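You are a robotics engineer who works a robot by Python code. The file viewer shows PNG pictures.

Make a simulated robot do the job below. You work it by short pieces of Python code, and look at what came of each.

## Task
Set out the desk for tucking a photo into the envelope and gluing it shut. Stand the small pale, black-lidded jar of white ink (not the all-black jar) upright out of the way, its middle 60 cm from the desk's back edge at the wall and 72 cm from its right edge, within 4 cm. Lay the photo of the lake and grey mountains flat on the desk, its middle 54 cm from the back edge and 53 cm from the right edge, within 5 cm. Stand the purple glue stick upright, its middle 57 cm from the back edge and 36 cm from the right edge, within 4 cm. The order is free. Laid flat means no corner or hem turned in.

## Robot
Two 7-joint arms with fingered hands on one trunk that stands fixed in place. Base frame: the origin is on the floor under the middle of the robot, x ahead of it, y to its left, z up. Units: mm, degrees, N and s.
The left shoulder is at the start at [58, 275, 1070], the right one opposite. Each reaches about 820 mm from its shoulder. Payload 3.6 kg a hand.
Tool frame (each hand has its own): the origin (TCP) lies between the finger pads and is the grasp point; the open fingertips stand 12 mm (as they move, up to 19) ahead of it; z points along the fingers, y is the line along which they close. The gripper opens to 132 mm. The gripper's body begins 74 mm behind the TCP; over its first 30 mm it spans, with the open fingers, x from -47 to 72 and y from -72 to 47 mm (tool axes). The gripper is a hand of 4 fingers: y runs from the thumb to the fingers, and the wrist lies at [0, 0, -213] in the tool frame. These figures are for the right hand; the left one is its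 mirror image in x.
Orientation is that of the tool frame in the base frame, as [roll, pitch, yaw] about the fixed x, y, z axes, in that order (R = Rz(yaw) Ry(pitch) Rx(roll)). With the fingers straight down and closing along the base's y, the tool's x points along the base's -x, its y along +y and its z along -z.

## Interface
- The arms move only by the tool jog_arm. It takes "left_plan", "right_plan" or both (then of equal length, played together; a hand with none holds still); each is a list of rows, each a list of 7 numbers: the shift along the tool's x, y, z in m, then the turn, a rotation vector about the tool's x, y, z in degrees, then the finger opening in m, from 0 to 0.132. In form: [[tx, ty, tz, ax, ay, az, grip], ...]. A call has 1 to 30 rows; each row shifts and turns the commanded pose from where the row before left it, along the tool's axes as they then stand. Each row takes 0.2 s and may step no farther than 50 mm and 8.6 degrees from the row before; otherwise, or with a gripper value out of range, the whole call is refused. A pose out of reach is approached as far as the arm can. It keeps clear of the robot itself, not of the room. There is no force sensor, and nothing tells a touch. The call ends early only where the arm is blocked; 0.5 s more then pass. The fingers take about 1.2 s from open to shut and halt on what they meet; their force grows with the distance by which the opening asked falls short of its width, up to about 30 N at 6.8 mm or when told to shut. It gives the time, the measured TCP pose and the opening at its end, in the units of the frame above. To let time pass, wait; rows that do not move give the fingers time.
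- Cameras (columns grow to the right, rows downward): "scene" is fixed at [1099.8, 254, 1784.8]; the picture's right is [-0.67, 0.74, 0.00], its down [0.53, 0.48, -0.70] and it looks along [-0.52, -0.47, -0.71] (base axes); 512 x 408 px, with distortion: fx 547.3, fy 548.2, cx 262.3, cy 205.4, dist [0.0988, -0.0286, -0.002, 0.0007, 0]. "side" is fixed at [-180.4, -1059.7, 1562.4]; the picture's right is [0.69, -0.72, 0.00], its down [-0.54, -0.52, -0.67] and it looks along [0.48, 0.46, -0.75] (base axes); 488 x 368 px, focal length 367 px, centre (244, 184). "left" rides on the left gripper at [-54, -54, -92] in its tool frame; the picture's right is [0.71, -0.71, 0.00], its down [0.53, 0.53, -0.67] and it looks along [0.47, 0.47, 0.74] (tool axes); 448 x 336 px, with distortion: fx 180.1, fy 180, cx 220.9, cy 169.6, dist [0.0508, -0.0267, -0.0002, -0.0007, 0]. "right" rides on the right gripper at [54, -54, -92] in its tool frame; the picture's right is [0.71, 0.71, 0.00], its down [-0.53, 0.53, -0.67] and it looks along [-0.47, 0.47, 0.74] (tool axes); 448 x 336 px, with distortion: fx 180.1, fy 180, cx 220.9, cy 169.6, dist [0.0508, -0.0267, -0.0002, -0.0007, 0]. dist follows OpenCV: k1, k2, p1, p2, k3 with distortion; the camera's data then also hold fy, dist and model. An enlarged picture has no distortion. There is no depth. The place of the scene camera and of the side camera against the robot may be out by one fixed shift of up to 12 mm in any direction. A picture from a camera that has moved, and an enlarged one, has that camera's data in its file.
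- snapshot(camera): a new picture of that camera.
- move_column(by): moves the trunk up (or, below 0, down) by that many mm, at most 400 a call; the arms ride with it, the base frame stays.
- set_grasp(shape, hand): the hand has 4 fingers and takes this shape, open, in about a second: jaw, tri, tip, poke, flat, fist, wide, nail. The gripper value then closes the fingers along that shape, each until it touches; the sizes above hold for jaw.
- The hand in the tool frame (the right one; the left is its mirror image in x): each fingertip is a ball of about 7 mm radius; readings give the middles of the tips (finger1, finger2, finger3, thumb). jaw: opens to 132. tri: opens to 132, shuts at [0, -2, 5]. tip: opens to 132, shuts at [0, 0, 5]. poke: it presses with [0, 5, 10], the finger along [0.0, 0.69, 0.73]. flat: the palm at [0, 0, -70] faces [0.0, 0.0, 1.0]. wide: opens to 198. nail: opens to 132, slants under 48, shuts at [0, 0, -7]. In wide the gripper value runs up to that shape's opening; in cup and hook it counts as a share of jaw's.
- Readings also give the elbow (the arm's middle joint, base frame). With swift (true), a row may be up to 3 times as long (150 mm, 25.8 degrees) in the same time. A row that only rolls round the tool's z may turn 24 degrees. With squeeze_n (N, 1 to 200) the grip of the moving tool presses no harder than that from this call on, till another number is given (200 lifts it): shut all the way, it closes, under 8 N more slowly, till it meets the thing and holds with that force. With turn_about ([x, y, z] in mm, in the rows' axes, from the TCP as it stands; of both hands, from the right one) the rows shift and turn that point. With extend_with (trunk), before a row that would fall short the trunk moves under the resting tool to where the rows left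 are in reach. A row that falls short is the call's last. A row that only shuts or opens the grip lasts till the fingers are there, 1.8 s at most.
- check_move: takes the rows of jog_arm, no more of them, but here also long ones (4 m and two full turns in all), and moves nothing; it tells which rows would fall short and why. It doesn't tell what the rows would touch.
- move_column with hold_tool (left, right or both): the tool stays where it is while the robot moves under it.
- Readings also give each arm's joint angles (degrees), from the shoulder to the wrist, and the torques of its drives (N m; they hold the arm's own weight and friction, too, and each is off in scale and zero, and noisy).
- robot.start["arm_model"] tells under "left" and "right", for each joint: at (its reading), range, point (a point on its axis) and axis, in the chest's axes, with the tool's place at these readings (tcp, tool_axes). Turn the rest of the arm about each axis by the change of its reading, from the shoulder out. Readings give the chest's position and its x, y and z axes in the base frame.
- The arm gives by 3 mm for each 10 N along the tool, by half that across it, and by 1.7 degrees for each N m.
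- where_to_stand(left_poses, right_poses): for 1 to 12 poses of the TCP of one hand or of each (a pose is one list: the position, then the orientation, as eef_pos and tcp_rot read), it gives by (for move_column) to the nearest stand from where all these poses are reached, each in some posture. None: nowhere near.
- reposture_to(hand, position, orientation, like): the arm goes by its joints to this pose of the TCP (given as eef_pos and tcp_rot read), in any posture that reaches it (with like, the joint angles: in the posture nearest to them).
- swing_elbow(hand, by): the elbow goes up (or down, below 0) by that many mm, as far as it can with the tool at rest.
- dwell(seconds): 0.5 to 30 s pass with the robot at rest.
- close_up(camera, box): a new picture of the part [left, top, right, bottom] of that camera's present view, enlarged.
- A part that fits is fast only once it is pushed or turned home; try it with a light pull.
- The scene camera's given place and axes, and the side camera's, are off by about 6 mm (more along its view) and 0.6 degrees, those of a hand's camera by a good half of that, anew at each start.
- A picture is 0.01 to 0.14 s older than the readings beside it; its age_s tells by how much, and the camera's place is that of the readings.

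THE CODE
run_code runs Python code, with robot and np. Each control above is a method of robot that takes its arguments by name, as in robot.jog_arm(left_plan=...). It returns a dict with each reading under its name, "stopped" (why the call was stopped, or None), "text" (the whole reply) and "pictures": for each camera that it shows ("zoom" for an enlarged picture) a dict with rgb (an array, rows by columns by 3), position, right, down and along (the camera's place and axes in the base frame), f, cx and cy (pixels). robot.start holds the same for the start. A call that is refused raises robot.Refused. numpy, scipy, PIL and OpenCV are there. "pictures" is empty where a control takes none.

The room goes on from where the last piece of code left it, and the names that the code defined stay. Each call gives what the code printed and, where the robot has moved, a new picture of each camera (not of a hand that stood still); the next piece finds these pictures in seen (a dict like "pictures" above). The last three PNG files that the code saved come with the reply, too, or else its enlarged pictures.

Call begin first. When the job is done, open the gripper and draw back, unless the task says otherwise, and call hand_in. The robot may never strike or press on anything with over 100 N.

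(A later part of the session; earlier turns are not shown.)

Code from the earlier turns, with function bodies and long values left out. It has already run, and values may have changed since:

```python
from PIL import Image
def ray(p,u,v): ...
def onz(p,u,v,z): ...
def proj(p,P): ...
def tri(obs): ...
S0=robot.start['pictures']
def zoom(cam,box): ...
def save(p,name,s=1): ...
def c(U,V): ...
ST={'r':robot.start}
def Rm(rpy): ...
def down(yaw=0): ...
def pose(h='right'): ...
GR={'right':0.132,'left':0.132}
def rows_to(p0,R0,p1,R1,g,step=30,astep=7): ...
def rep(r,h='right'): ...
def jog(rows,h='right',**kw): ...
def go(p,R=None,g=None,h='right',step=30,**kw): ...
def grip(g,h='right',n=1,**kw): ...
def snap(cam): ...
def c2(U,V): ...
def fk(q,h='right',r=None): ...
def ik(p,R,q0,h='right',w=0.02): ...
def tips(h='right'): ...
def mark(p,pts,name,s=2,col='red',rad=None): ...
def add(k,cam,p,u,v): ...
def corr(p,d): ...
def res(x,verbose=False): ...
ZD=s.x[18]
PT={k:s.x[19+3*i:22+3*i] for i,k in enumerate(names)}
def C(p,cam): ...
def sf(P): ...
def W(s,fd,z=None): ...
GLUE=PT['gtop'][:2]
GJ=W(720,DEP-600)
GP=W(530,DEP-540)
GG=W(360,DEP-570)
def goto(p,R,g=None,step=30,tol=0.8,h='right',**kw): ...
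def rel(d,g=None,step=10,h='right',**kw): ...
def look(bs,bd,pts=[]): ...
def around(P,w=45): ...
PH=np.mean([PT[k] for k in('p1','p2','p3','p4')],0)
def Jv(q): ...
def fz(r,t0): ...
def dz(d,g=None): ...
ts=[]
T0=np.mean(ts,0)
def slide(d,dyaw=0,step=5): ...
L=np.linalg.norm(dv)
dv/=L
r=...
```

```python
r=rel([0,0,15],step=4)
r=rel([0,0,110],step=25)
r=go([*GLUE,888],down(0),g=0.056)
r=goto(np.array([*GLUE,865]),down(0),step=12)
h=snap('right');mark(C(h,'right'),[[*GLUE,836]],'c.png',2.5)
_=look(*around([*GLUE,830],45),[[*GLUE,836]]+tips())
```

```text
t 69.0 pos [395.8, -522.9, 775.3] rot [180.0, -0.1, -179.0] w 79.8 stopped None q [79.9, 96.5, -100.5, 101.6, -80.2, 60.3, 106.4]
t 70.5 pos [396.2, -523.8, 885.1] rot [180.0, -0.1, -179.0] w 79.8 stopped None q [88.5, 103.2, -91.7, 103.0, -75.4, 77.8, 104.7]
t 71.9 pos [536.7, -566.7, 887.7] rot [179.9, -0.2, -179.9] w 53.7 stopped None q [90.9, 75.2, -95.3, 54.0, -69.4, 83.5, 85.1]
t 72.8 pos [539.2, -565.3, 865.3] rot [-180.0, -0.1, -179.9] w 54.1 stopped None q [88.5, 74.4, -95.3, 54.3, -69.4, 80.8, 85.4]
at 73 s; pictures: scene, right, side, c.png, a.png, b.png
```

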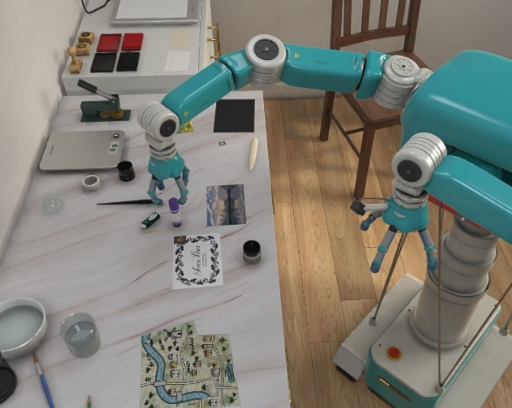

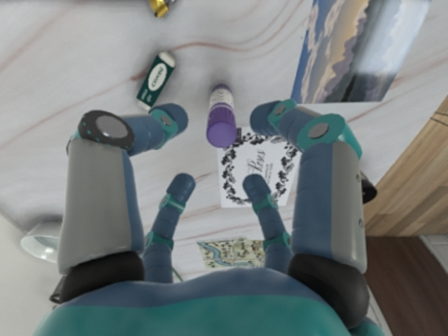

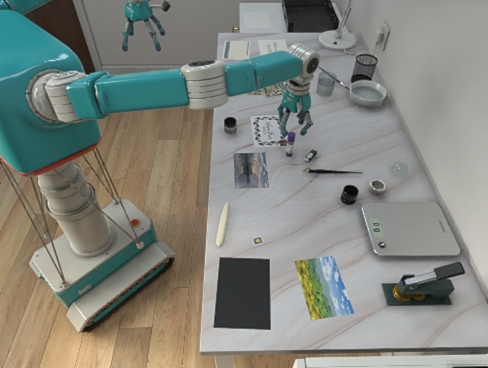

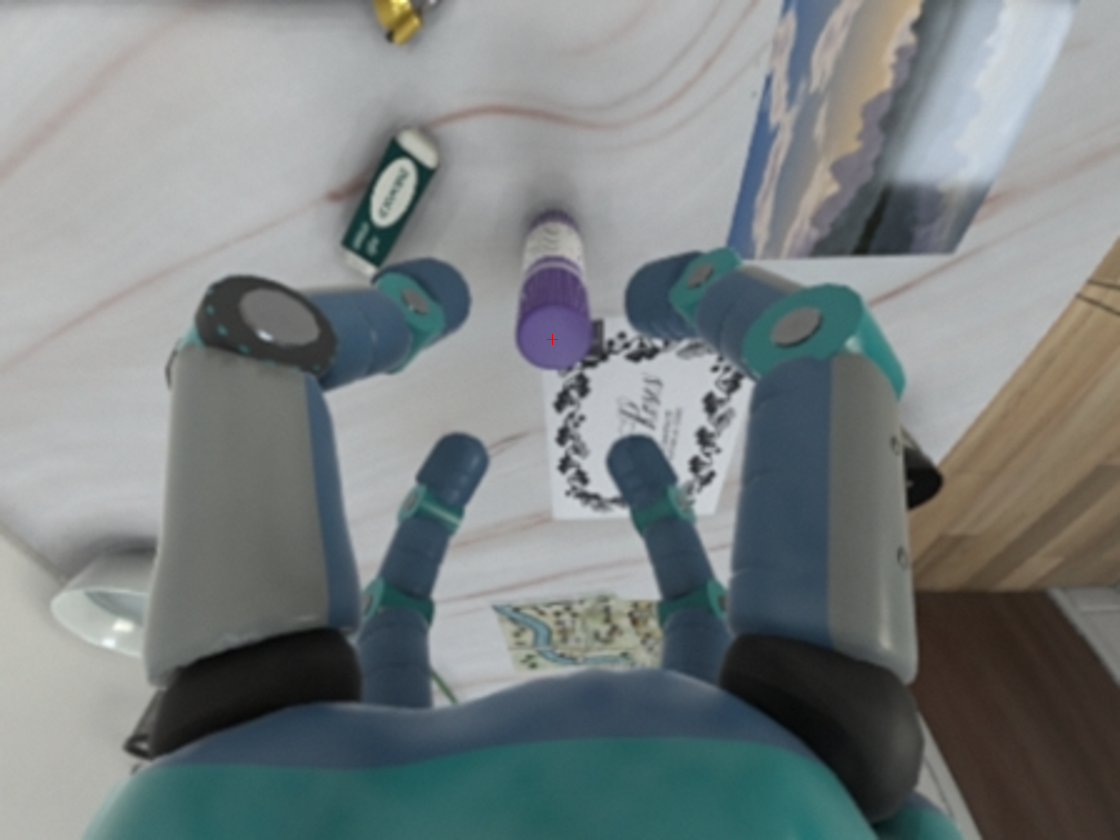

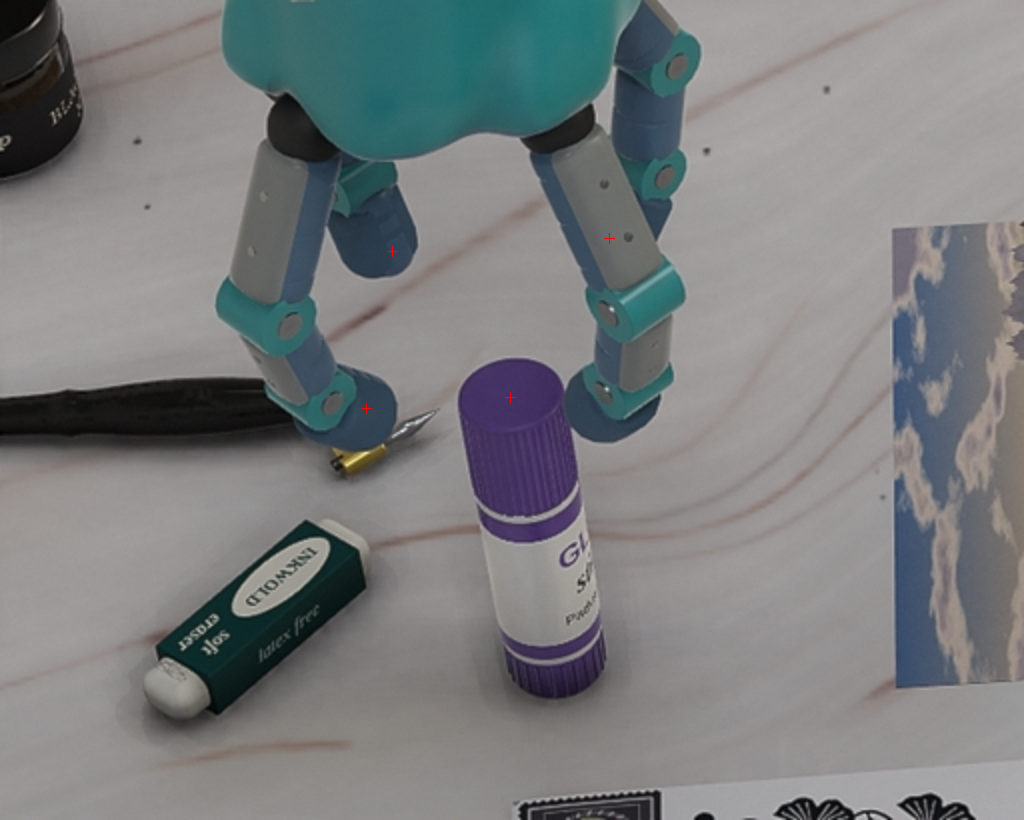

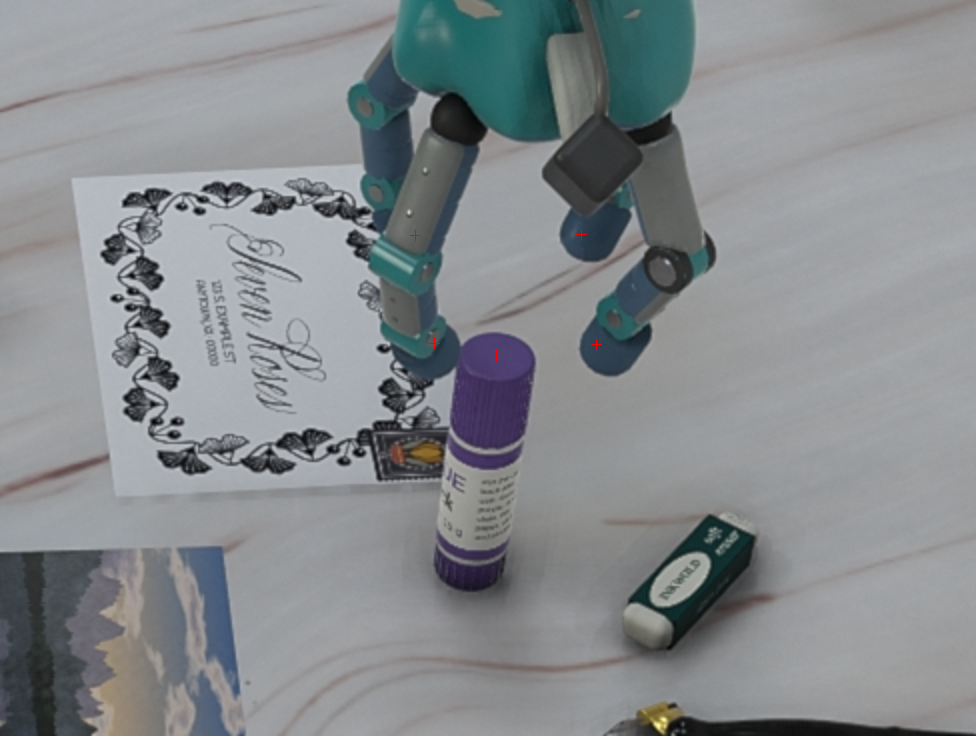

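```python
r=go([*GLUE,801],down(0),step=10)
r=grip(0.036)
h=snap('right');mark(C(h,'right'),[[*GLUE,836],[*pose()[0][:2],836]],'c.png',2.5)
_=look(*around([*GLUE,810],35),[[*GLUE,836]]+tips())
```

```text
t 74.6 pos [538.3, -566.1, 801.2] rot [-180.0, -0.1, -179.9] w 54.1 stopped None q [81.5, 71.9, -95.2, 53.8, -68.9, 73.7, 85.1]
t 75.8 pos [538.0, -566.3, 801.5] rot [-179.8, 0.0, 180.0] w 35.2 stopped None q [81.5, 72.0, -95.2, 53.9, -69.0, 73.7, 85.2]
at 76 s; pictures: scene, right, side, c.png, a.png, b.png
```

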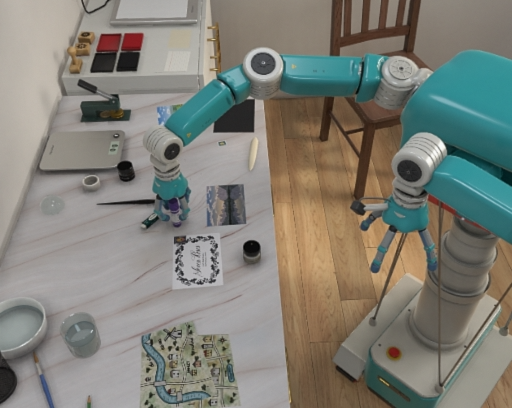

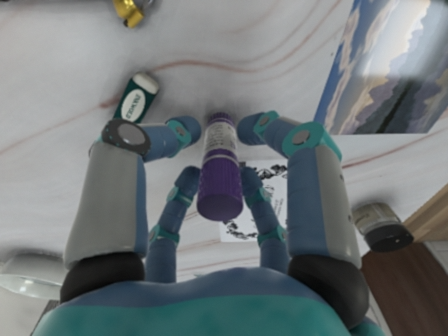

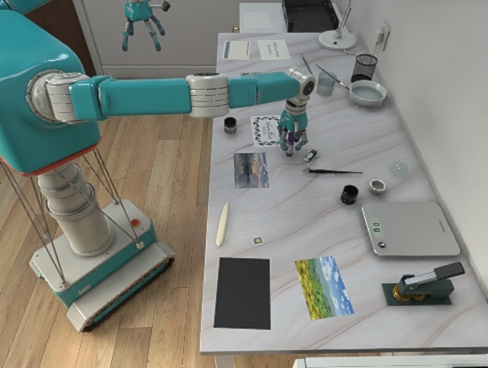

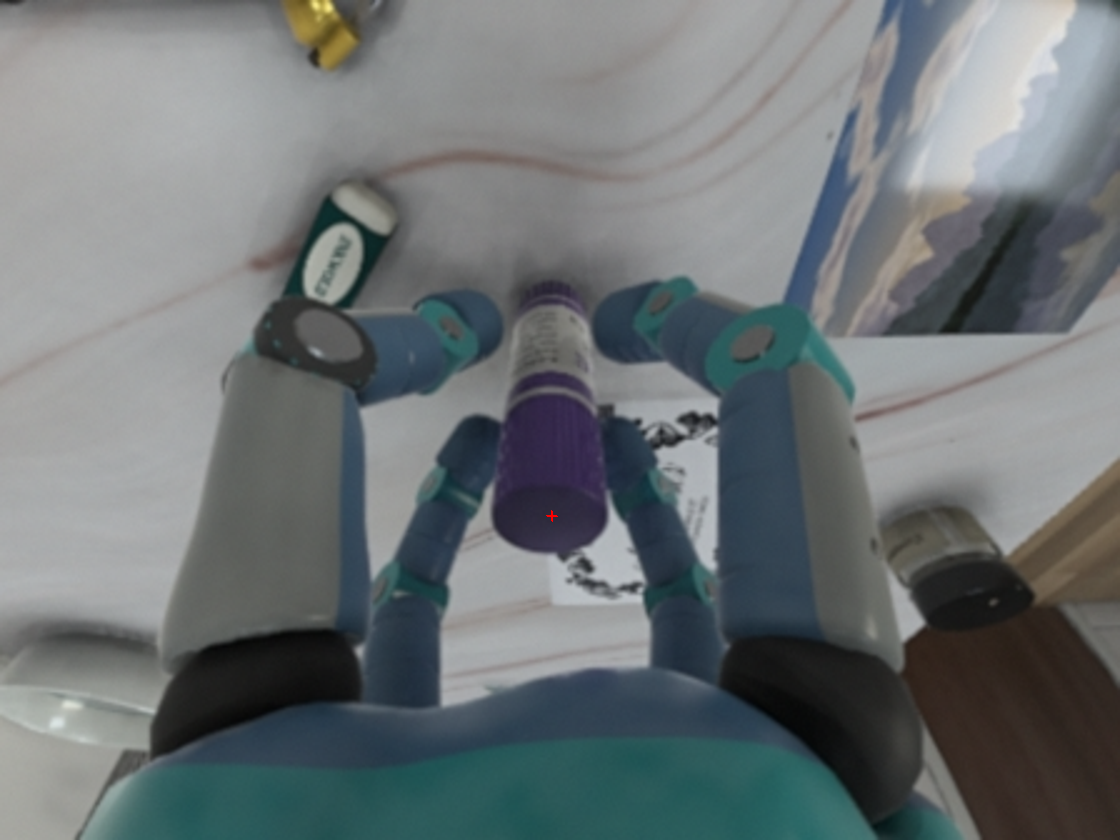

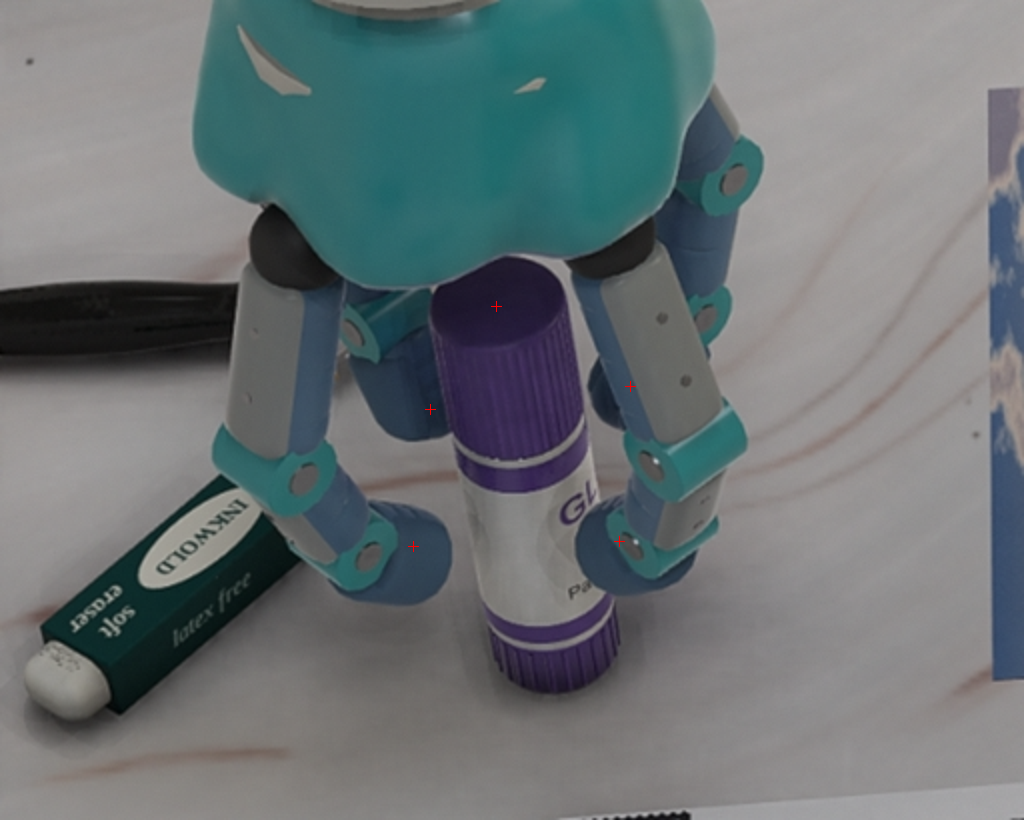

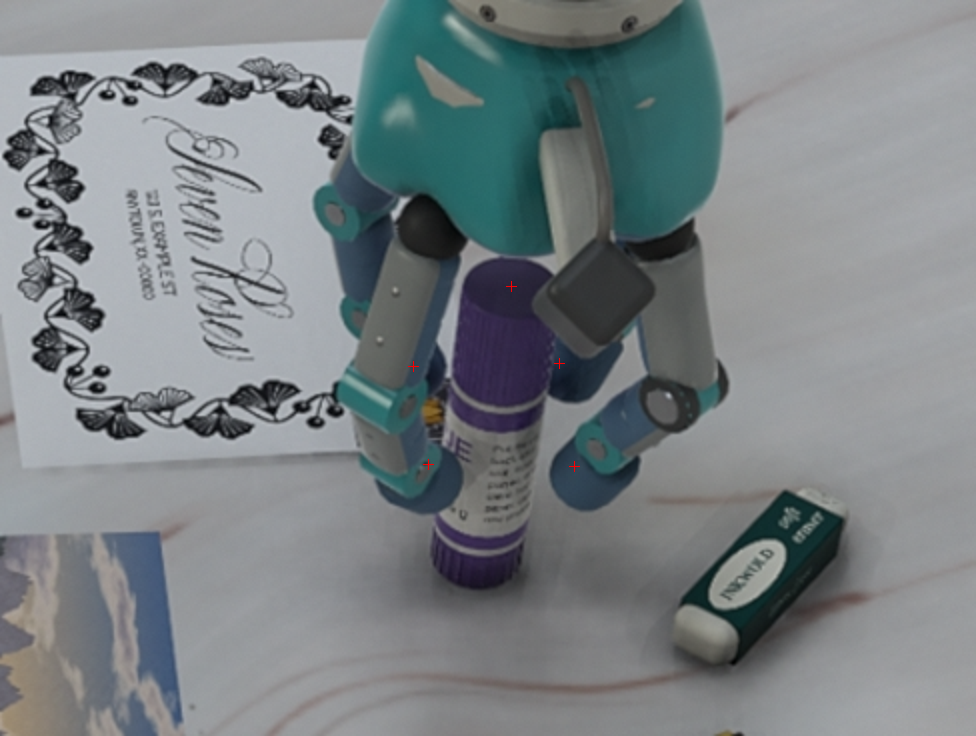

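```python
r=grip(0.0,squeeze_n=7);print(r['right_fingertips'])
r=grip(0.0);print(r['right_fingertips'],r['right_joint torques'])
ZG=pose()[0][2]
h0=snap('right')
r=rel([0,0,25],step=6);print(r['right_fingertips'])
h=snap('right');p=pose()[0];mark(C(h,'right'),[p+[0,0,836-ZG],p+[0,0,ZD-ZG]],'c.png',2.5)
_=look(*around([*GLUE,830],35),[p+[0,0,836-ZG],p+[0,0,ZD-ZG]])
```

```text
t 77.3 pos [538.0, -566.3, 801.3] rot [-179.8, 0.0, 180.0] w 18.3 stopped None q [81.5, 72.0, -95.2, 53.9, -69.0, 73.7, 85.2]
[[14.7, -0.1, 5.0], [0.0, 15.7, 5.0], [-15.6, 0.2, 5.5], [0.6, -14.5, 5.0]]
t 77.6 pos [538.0, -566.2, 801.2] rot [-179.8, 0.0, -179.9] w 18.3 stopped None q [81.5, 72.0, -95.2, 53.9, -69.0, 73.7, 85.2]
[[14.7, -0.1, 5.0], [0.0, 15.7, 5.0], [-15.6, 0.2, 5.5], [0.6, -14.5, 5.0]] [14.22, 5.76, 4.15, -2.19, 0.3, 0.1, 0.0]
t 78.9 pos [537.9, -566.7, 826.4] rot [-179.8, 0.0, -179.9] w 18.3 stopped None q [84.0, 73.3, -94.9, 54.9, -69.5, 76.4, 85.7]
[[14.7, -0.1, 5.0], [0.0, 15.7, 5.0], [-15.6, 0.2, 5.5], [0.6, -14.5, 5.0]]
at 79 s; pictures: scene, right, side, c.png, a.png, b.png
```

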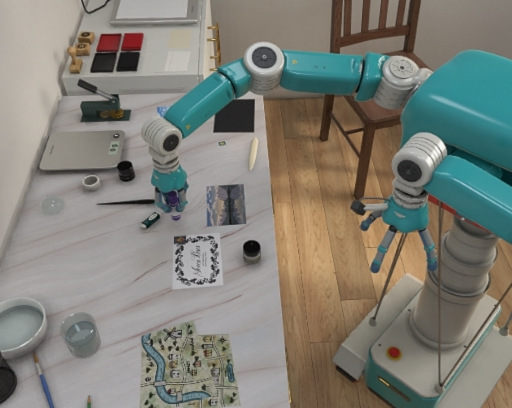

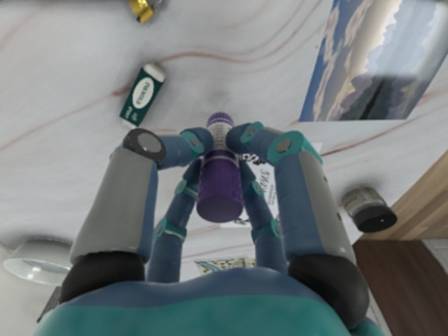

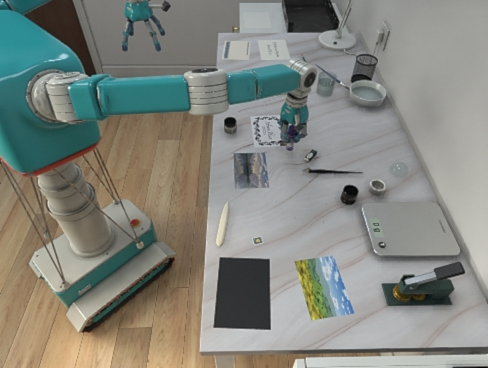

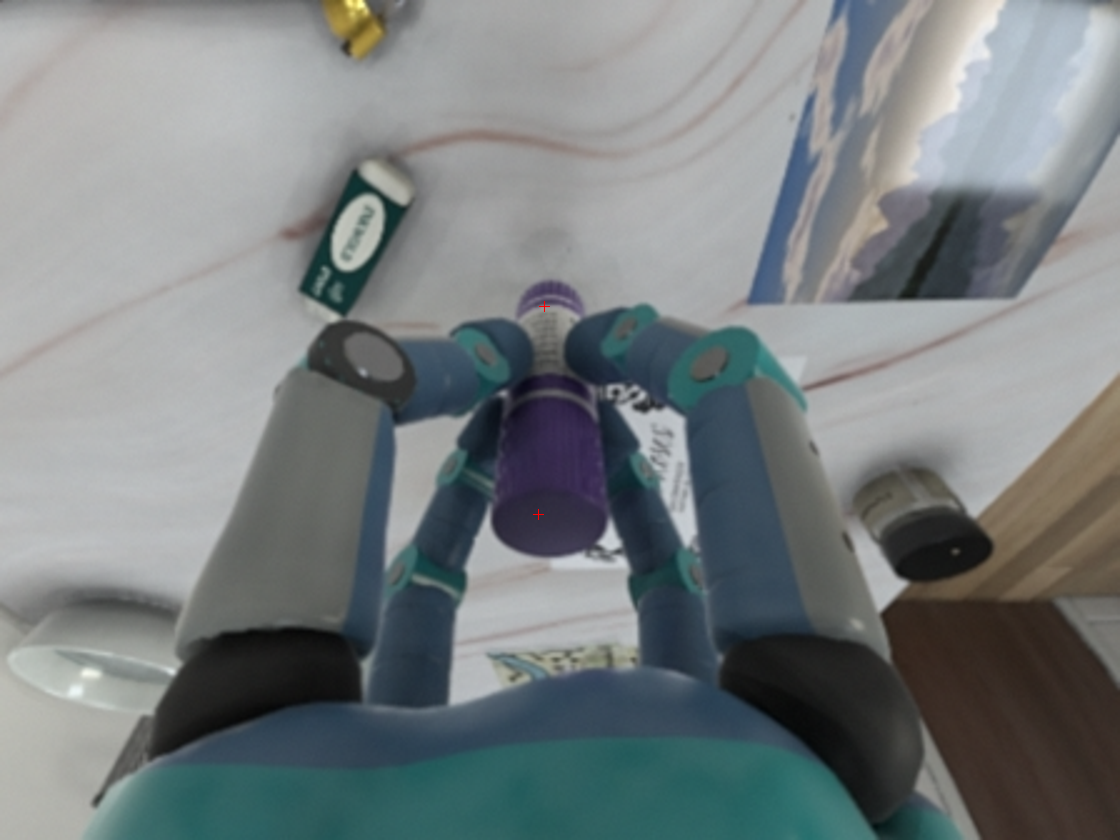

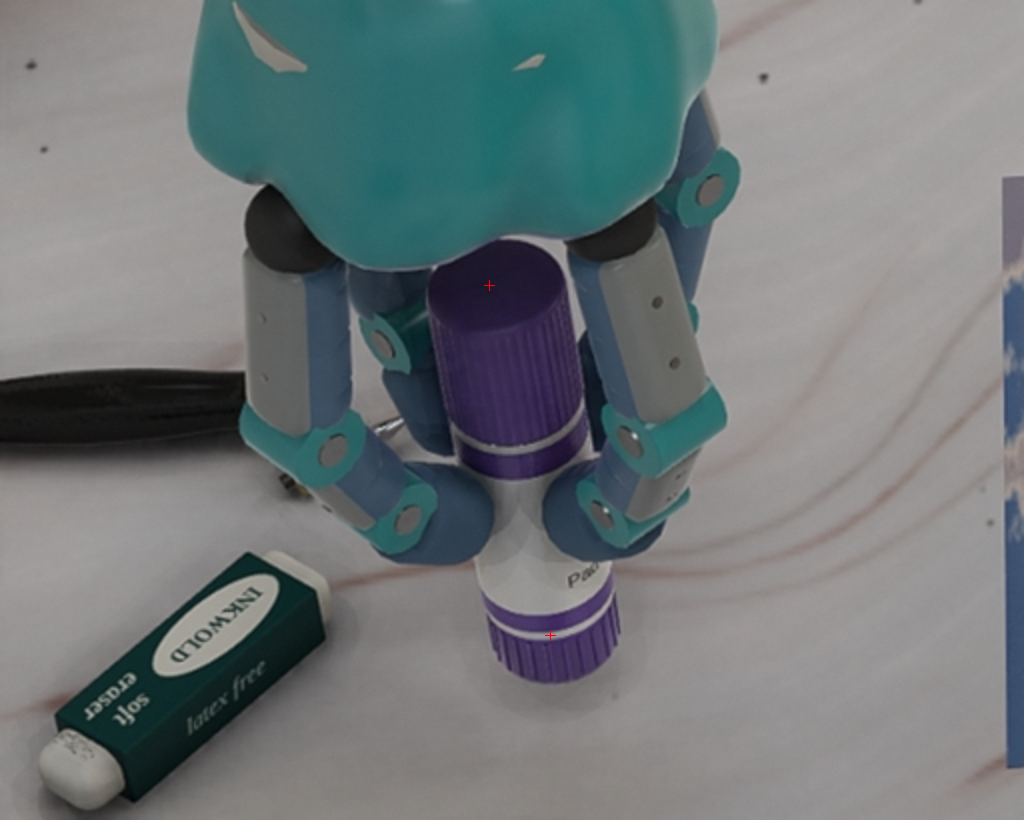

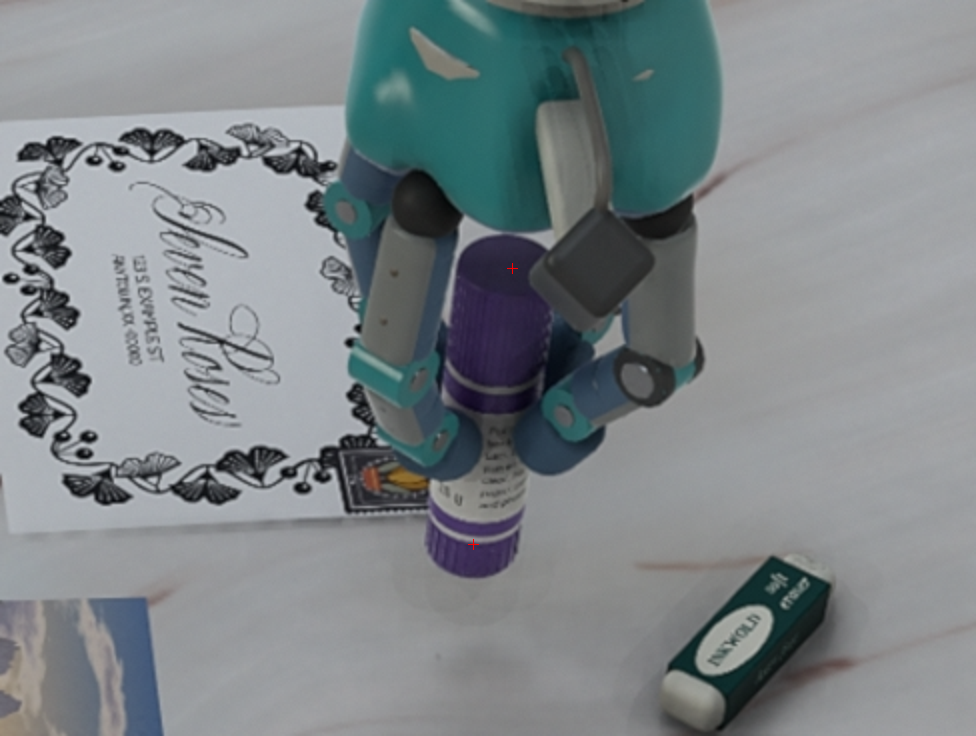

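```python
r=rel([0,0,35],step=15)
p0,R0=pose();print(robot.check_move(right_plan=rows_to(p0,R0,np.array([*GG[:2],860]),down(0),0))['text'])
r=go([*GG[:2],860],down(0),step=20)
r=goto(np.array([*GG[:2],ZG+15]),down(0),step=10);print(r['right_fingertips'],r['right_joint torques'])
p=pose()[0];h=snap('right');mark(C(h,'right'),[p+[0,0,836-ZG],p+[0,0,ZD-ZG]],'c.png',2.5)
_=look(*around([*GG[:2],800],40),[p+[0,0,836-ZG],p+[0,0,ZD-ZG],GG])
```

```text
t 80.0 pos [537.5, -565.4, 861.4] rot [-179.8, 0.0, -179.9] w 18.3 stopped None q [87.5, 74.9, -94.2, 55.3, -70.1, 80.4, 85.9]
every row is in reach
right fingertips at the last pose, as now bent (base frame): [[240.0, -620.0, 854.0], [255.0, -604.0, 854.0], [270.0, -620.0, 854.0], [255.0, -635.0, 854.0]]
t 83.5 pos [256.3, -618.2, 856.8] rot [-179.8, 0.4, 179.4] w 18.3 stopped None q [85.7, 127.5, -102.1, 109.8, -76.1, 70.5, 85.7]
t 84.9 pos [254.0, -621.7, 818.9] rot [179.7, -0.4, 180.0] w 18.3 stopped None q [82.5, 124.1, -107.0, 108.3, -76.3, 62.8, 84.5]
t 85.6 pos [254.6, -621.4, 815.6] rot [-179.9, -0.1, 180.0] w 18.3 stopped None q [82.3, 123.9, -107.2, 108.6, -77.0, 61.9, 85.1]
[[14.7, -0.1, 5.0], [0.0, 15.7, 5.0], [-15.6, 0.2, 5.5], [0.6, -14.5, 5.0]] [2.88, 2.93, 5.27, -1.52, 0.27, 0.04, -0.07]
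at 86 s; pictures: scene, right, side, c.png, a.png, b.png
```

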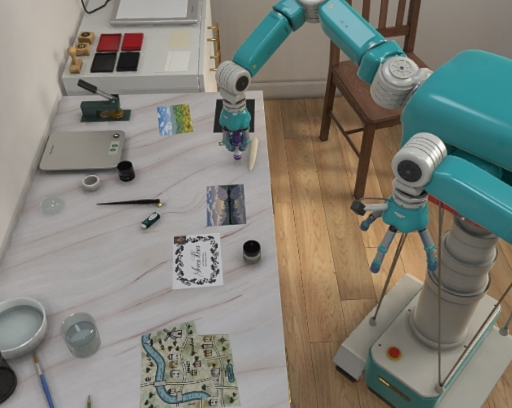

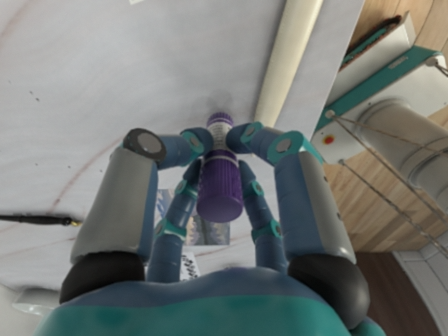

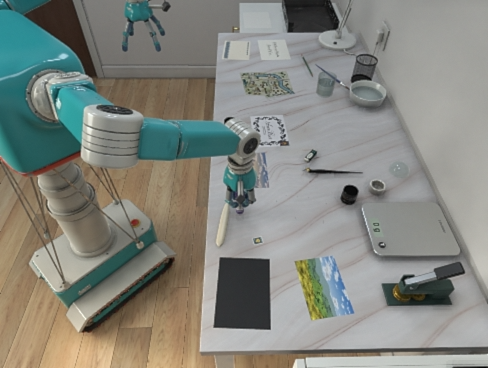

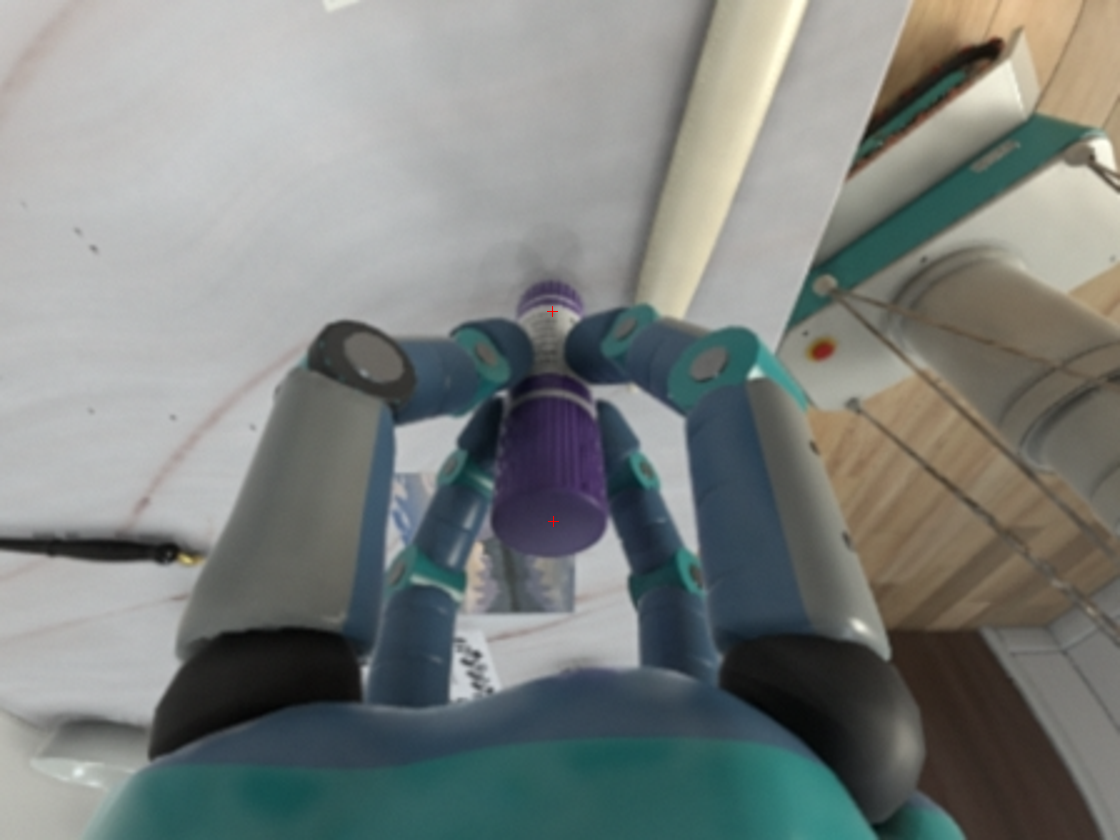

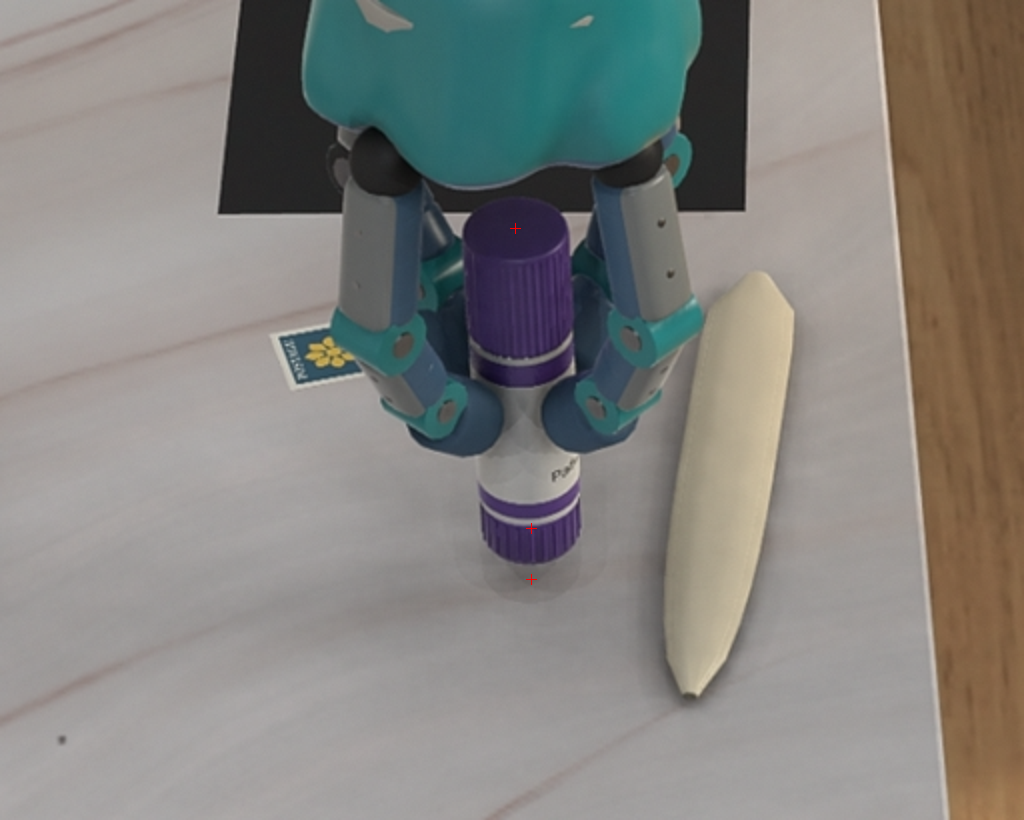

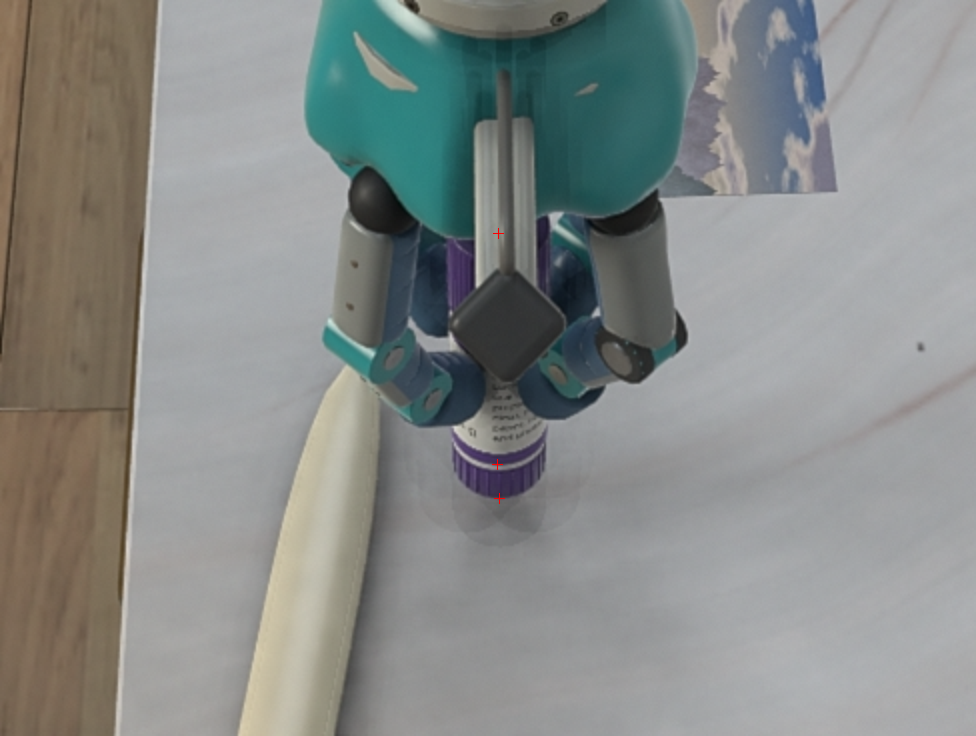

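```python
ts=[]
for i in range(4):
    r=dz(2.5);ts.append(r['right_joint torques']);print(r['right_eef_pos'],r['right_joint torques'])
T0=np.mean(ts[1:],0)
for i in range(7):
    r=dz(1.0);f=fz(r,T0);print(r['right_eef_pos'],r['right_tcp_rot'],round(f,1),r['right_joint torques'],r['right_fingertips'])
    if f>2.5 or r['right_eef_pos'][2]<ZG-1.2: break
h=snap('right');save(h,'c.png',2.5)
_=look(*around([*GG[:2],780],30),[[*pose()[0][:2],ZD]])
```

```text
[255.8, -623.1, 811.8] [2.94, 2.46, 5.09, -1.98, 0.29, -0.01, -0.09]
[255.6, -622.6, 811.2] [2.75, 2.56, 5.05, -1.47, 0.25, -0.03, -0.06]
[256.8, -621.4, 807.0] [3.01, 2.78, 5.01, -1.76, 0.23, 0.04, 0.0]
[254.0, -621.2, 804.7] [2.9, 2.59, 5.22, -2.2, 0.25, -0.03, -0.07]
[255.6, -621.7, 803.5] [-179.9, 0.0, 180.0] 0.0 [2.82, 2.62, 5.04, -2.19, 0.32, 0.01, 0.01] [[14.7, -0.1, 5.0], [0.0, 15.7, 5.0], [-15.6, 0.2, 5.5], [0.6, -14.5, 5.0]]
[255.8, -622.1, 803.4] [-179.9, 0.0, 180.0] -1.0 [2.76, 3.78, 5.13, -1.69, 0.19, 0.04, -0.05] [[14.7, -0.1, 5.0], [0.0, 15.7, 5.0], [-15.6, 0.2, 5.5], [0.6, -14.5, 5.0]]
[255.2, -621.5, 801.1] [-179.9, 0.0, 180.0] 0.2 [2.89, 2.56, 4.95, -2.03, 0.27, 0.04, 0.0] [[14.7, -0.1, 5.0], [0.0, 15.7, 5.0], [-15.6, 0.2, 5.5], [0.6, -14.5, 5.0]]
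[255.4, -621.5, 802.2] [-179.9, 0.0, 180.0] 0.7 [2.84, 2.6, 4.79, -1.85, 0.15, 0.05, -0.03] [[14.7, -0.1, 5.0], [0.0, 15.7, 5.0], [-15.6, 0.2, 5.5], [0.6, -14.5, 5.0]]
[255.7, -622.0, 799.6] [-179.9, 0.0, 180.0] 0.9 [2.76, 2.88, 4.79, -1.1, 0.31, 0.01, 0.02] [[14.7, -0.1, 5.0], [0.0, 15.7, 5.0], [-15.6, 0.2, 5.5], [0.6, -14.5, 5.0]]
at 90 s; pictures: scene, right, side, c.png, a.png, b.png
```

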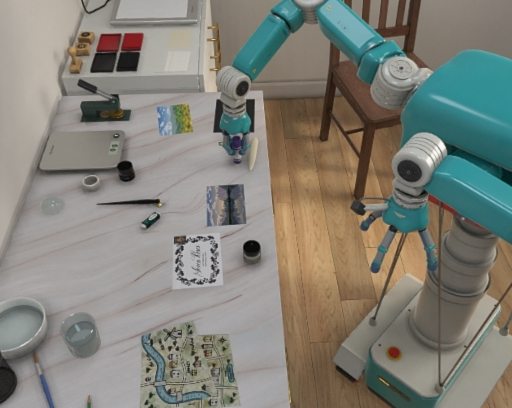

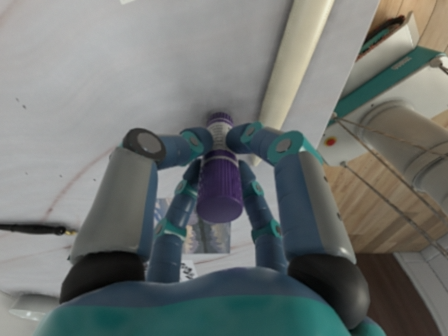

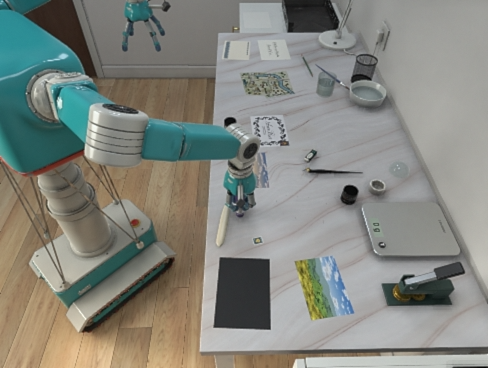

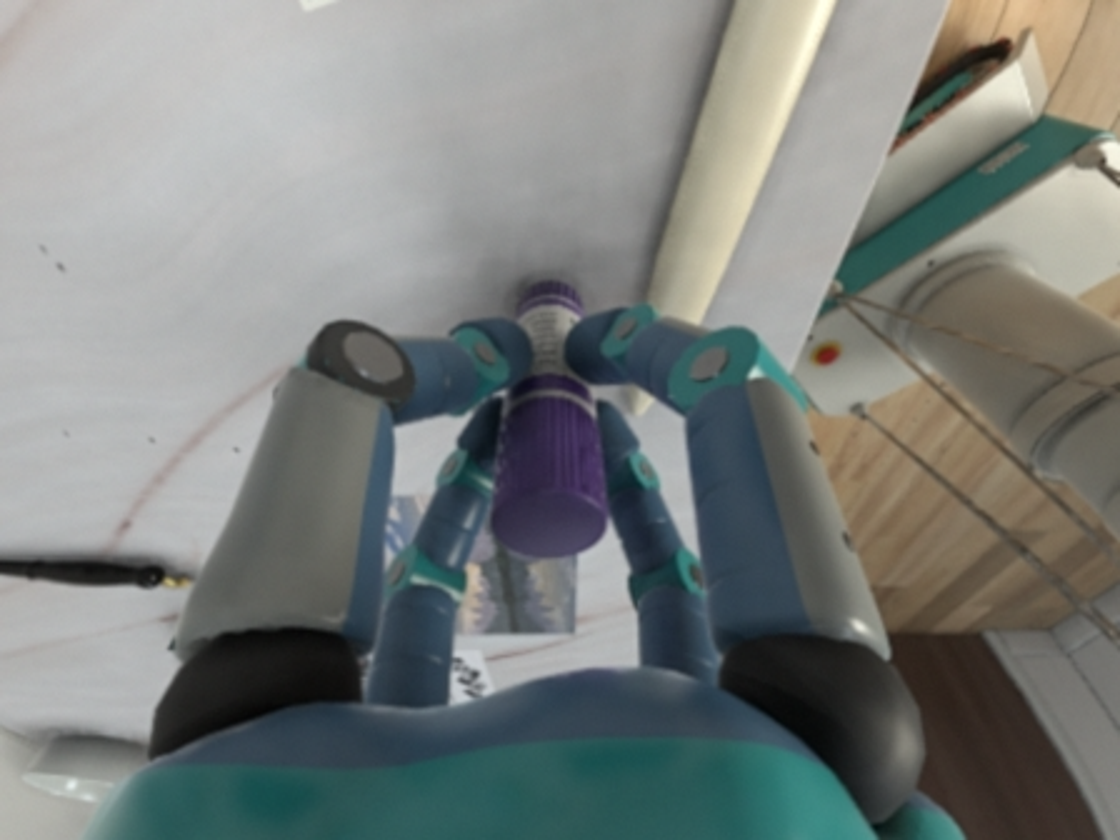

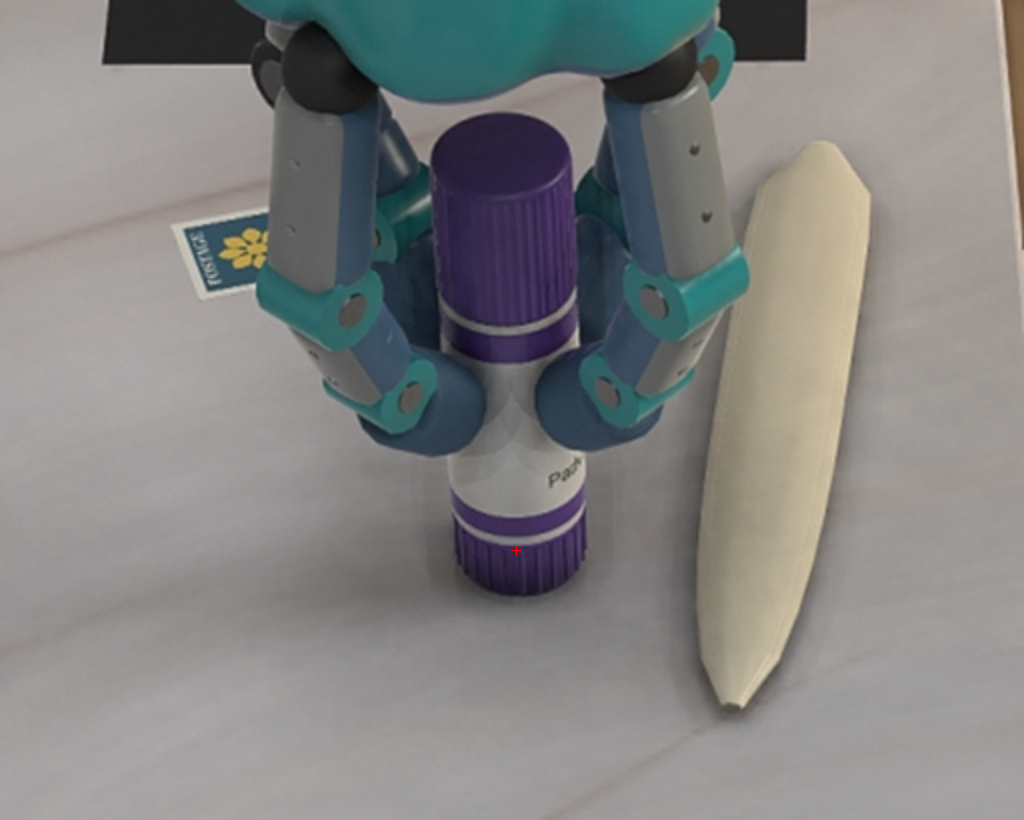

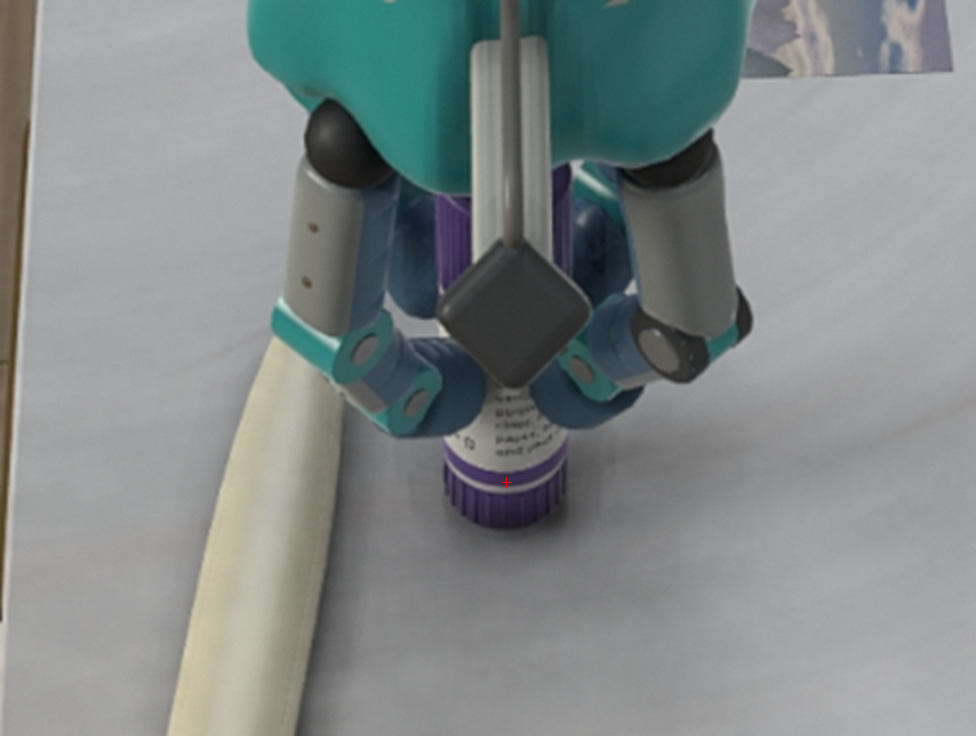

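```python
r=dz(0.7);print(r['right_eef_pos'],fz(r,T0),r['right_joint torques'])
r=jog([[0,0,0,0,0,0,g] for g in (0.023,0.028,0.036,0.060)])
r=robot.dwell(seconds=1);ST['r']=r
_=look(*around([*GG[:2],790],35),[[*pose()[0][:2],ZD],[*pose()[0][:2],836]])
```

```text
[255.8, -621.9, 799.6] 0.0802616890699744 [2.99, 3.15, 4.85, -1.28, 0.41, 0.13, -0.03]
t 92.8 pos [255.9, -620.7, 799.6] rot [-179.9, 0.0, 180.0] w 60.0 stopped None q [80.9, 122.2, -108.9, 108.2, -77.2, 58.6, 85.4]
at 94 s; pictures: scene, right, side, a.png, b.png
```

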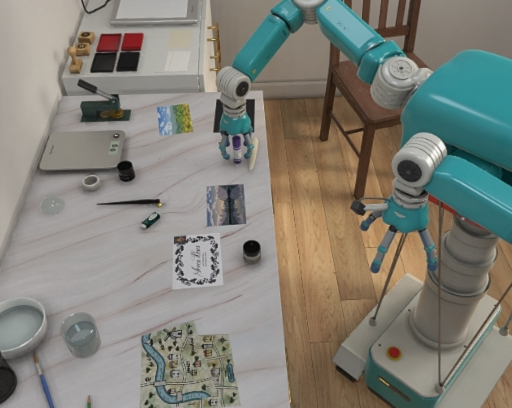

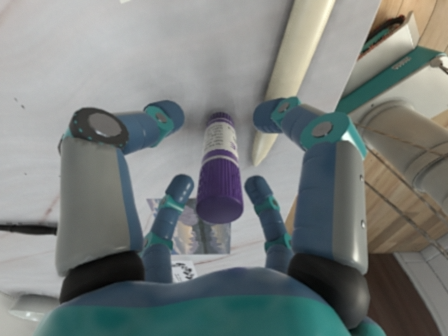

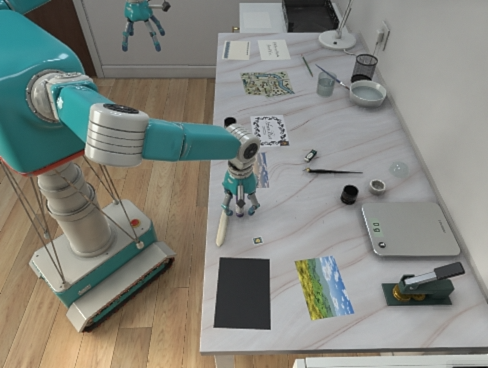

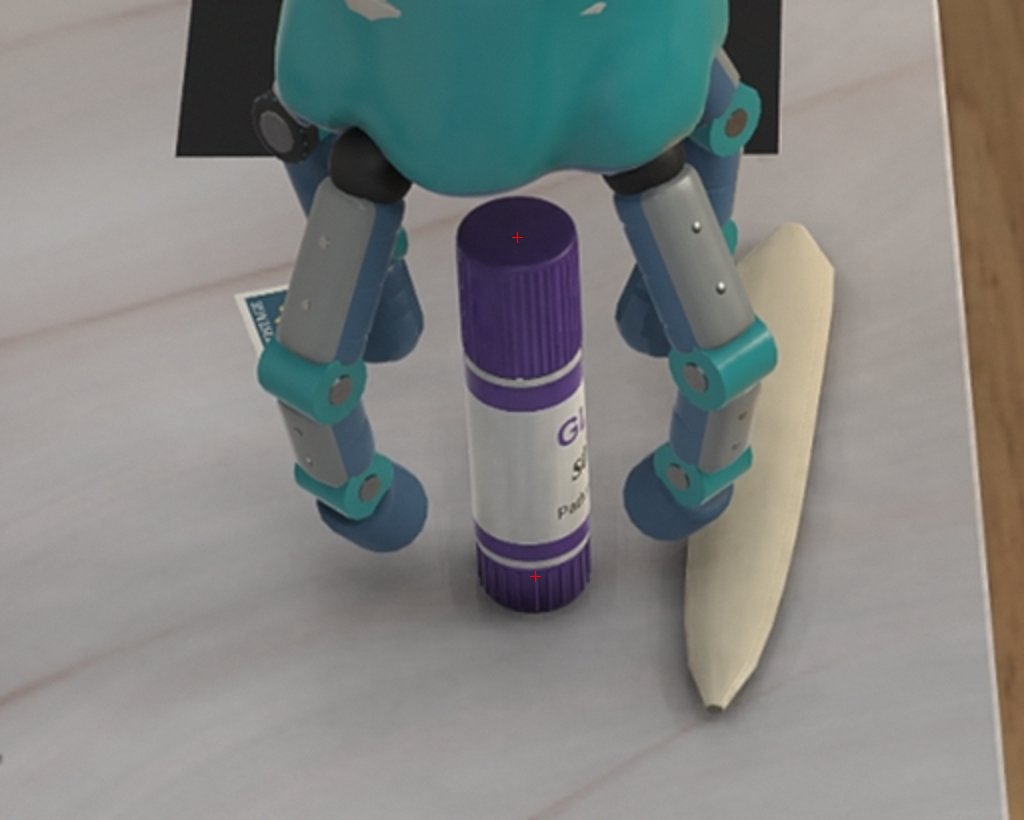

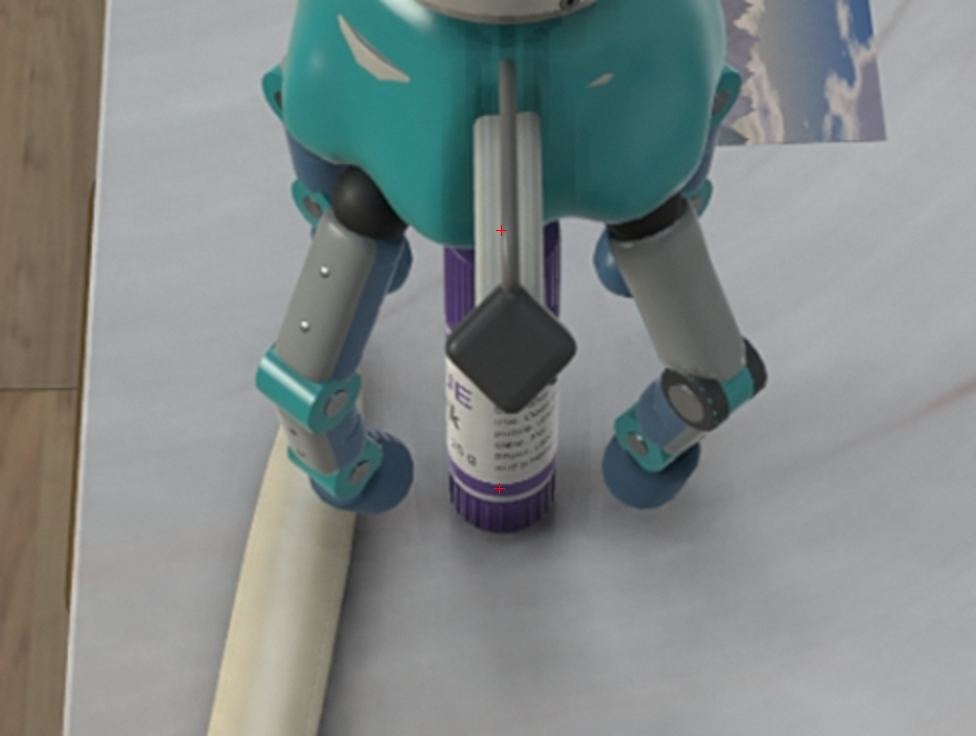

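```python
r=grip(0.09)
r=rel([0,0,70],step=10)
r=rel([0,0,70],g=0.132,step=25)
r=go([360,-520,1000],down(0))
r=go([370,-370,1020],down(0))
r=robot.dwell(seconds=2);ST['r']=r
fs=snap('scene');fd=snap('side')
a=zoom('scene',[160,125,300,295]);b=zoom('side',[200,105,320,255])
cor=[W(530+i,119+j) for i in(-75,75) for j in(-50.5,50.5)]
pts=[GJ+[0,0,42.7],GG+[0,0,85],GP]+cor
mark(C(a,'scene'),pts,'a.png');mark(C(b,'side'),pts,'b.png')
Image.fromarray(np.hstack([np.array(S0['scene']['rgb'])[:,:300],np.array(fs['rgb'])[:,:300]]).astype(np.uint8)).resize((1200,816),Image.BICUBIC).save('c.png')
```

```text
t 94.6 pos [255.8, -620.7, 799.5] rot [-179.9, 0.0, 180.0] w 88.5 stopped None q [80.9, 122.2, -108.9, 108.2, -77.2, 58.6, 85.4]
t 96.4 pos [254.9, -621.0, 868.6] rot [-179.9, 0.0, 180.0] w 88.5 stopped None q [85.6, 128.0, -99.9, 108.9, -75.1, 72.9, 84.2]
t 97.3 pos [254.1, -621.5, 940.2] rot [-179.9, 0.0, 180.0] w 131.3 stopped None q [90.0, 130.2, -90.5, 106.6, -72.7, 86.9, 83.8]
t 99.0 pos [360.8, -518.4, 1001.0] rot [180.0, 0.3, 180.0] w 131.3 stopped None q [93.4, 109.8, -76.3, 104.2, -69.9, 97.7, 106.4]
t 100.6 pos [370.0, -371.6, 1019.3] rot [180.0, 0.4, -179.9] w 131.3 stopped None q [102.9, 96.1, -74.3, 117.1, -64.3, 98.3, 135.4]
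at 103 s; pictures: scene, right, side, a.png, b.png, c.png
```

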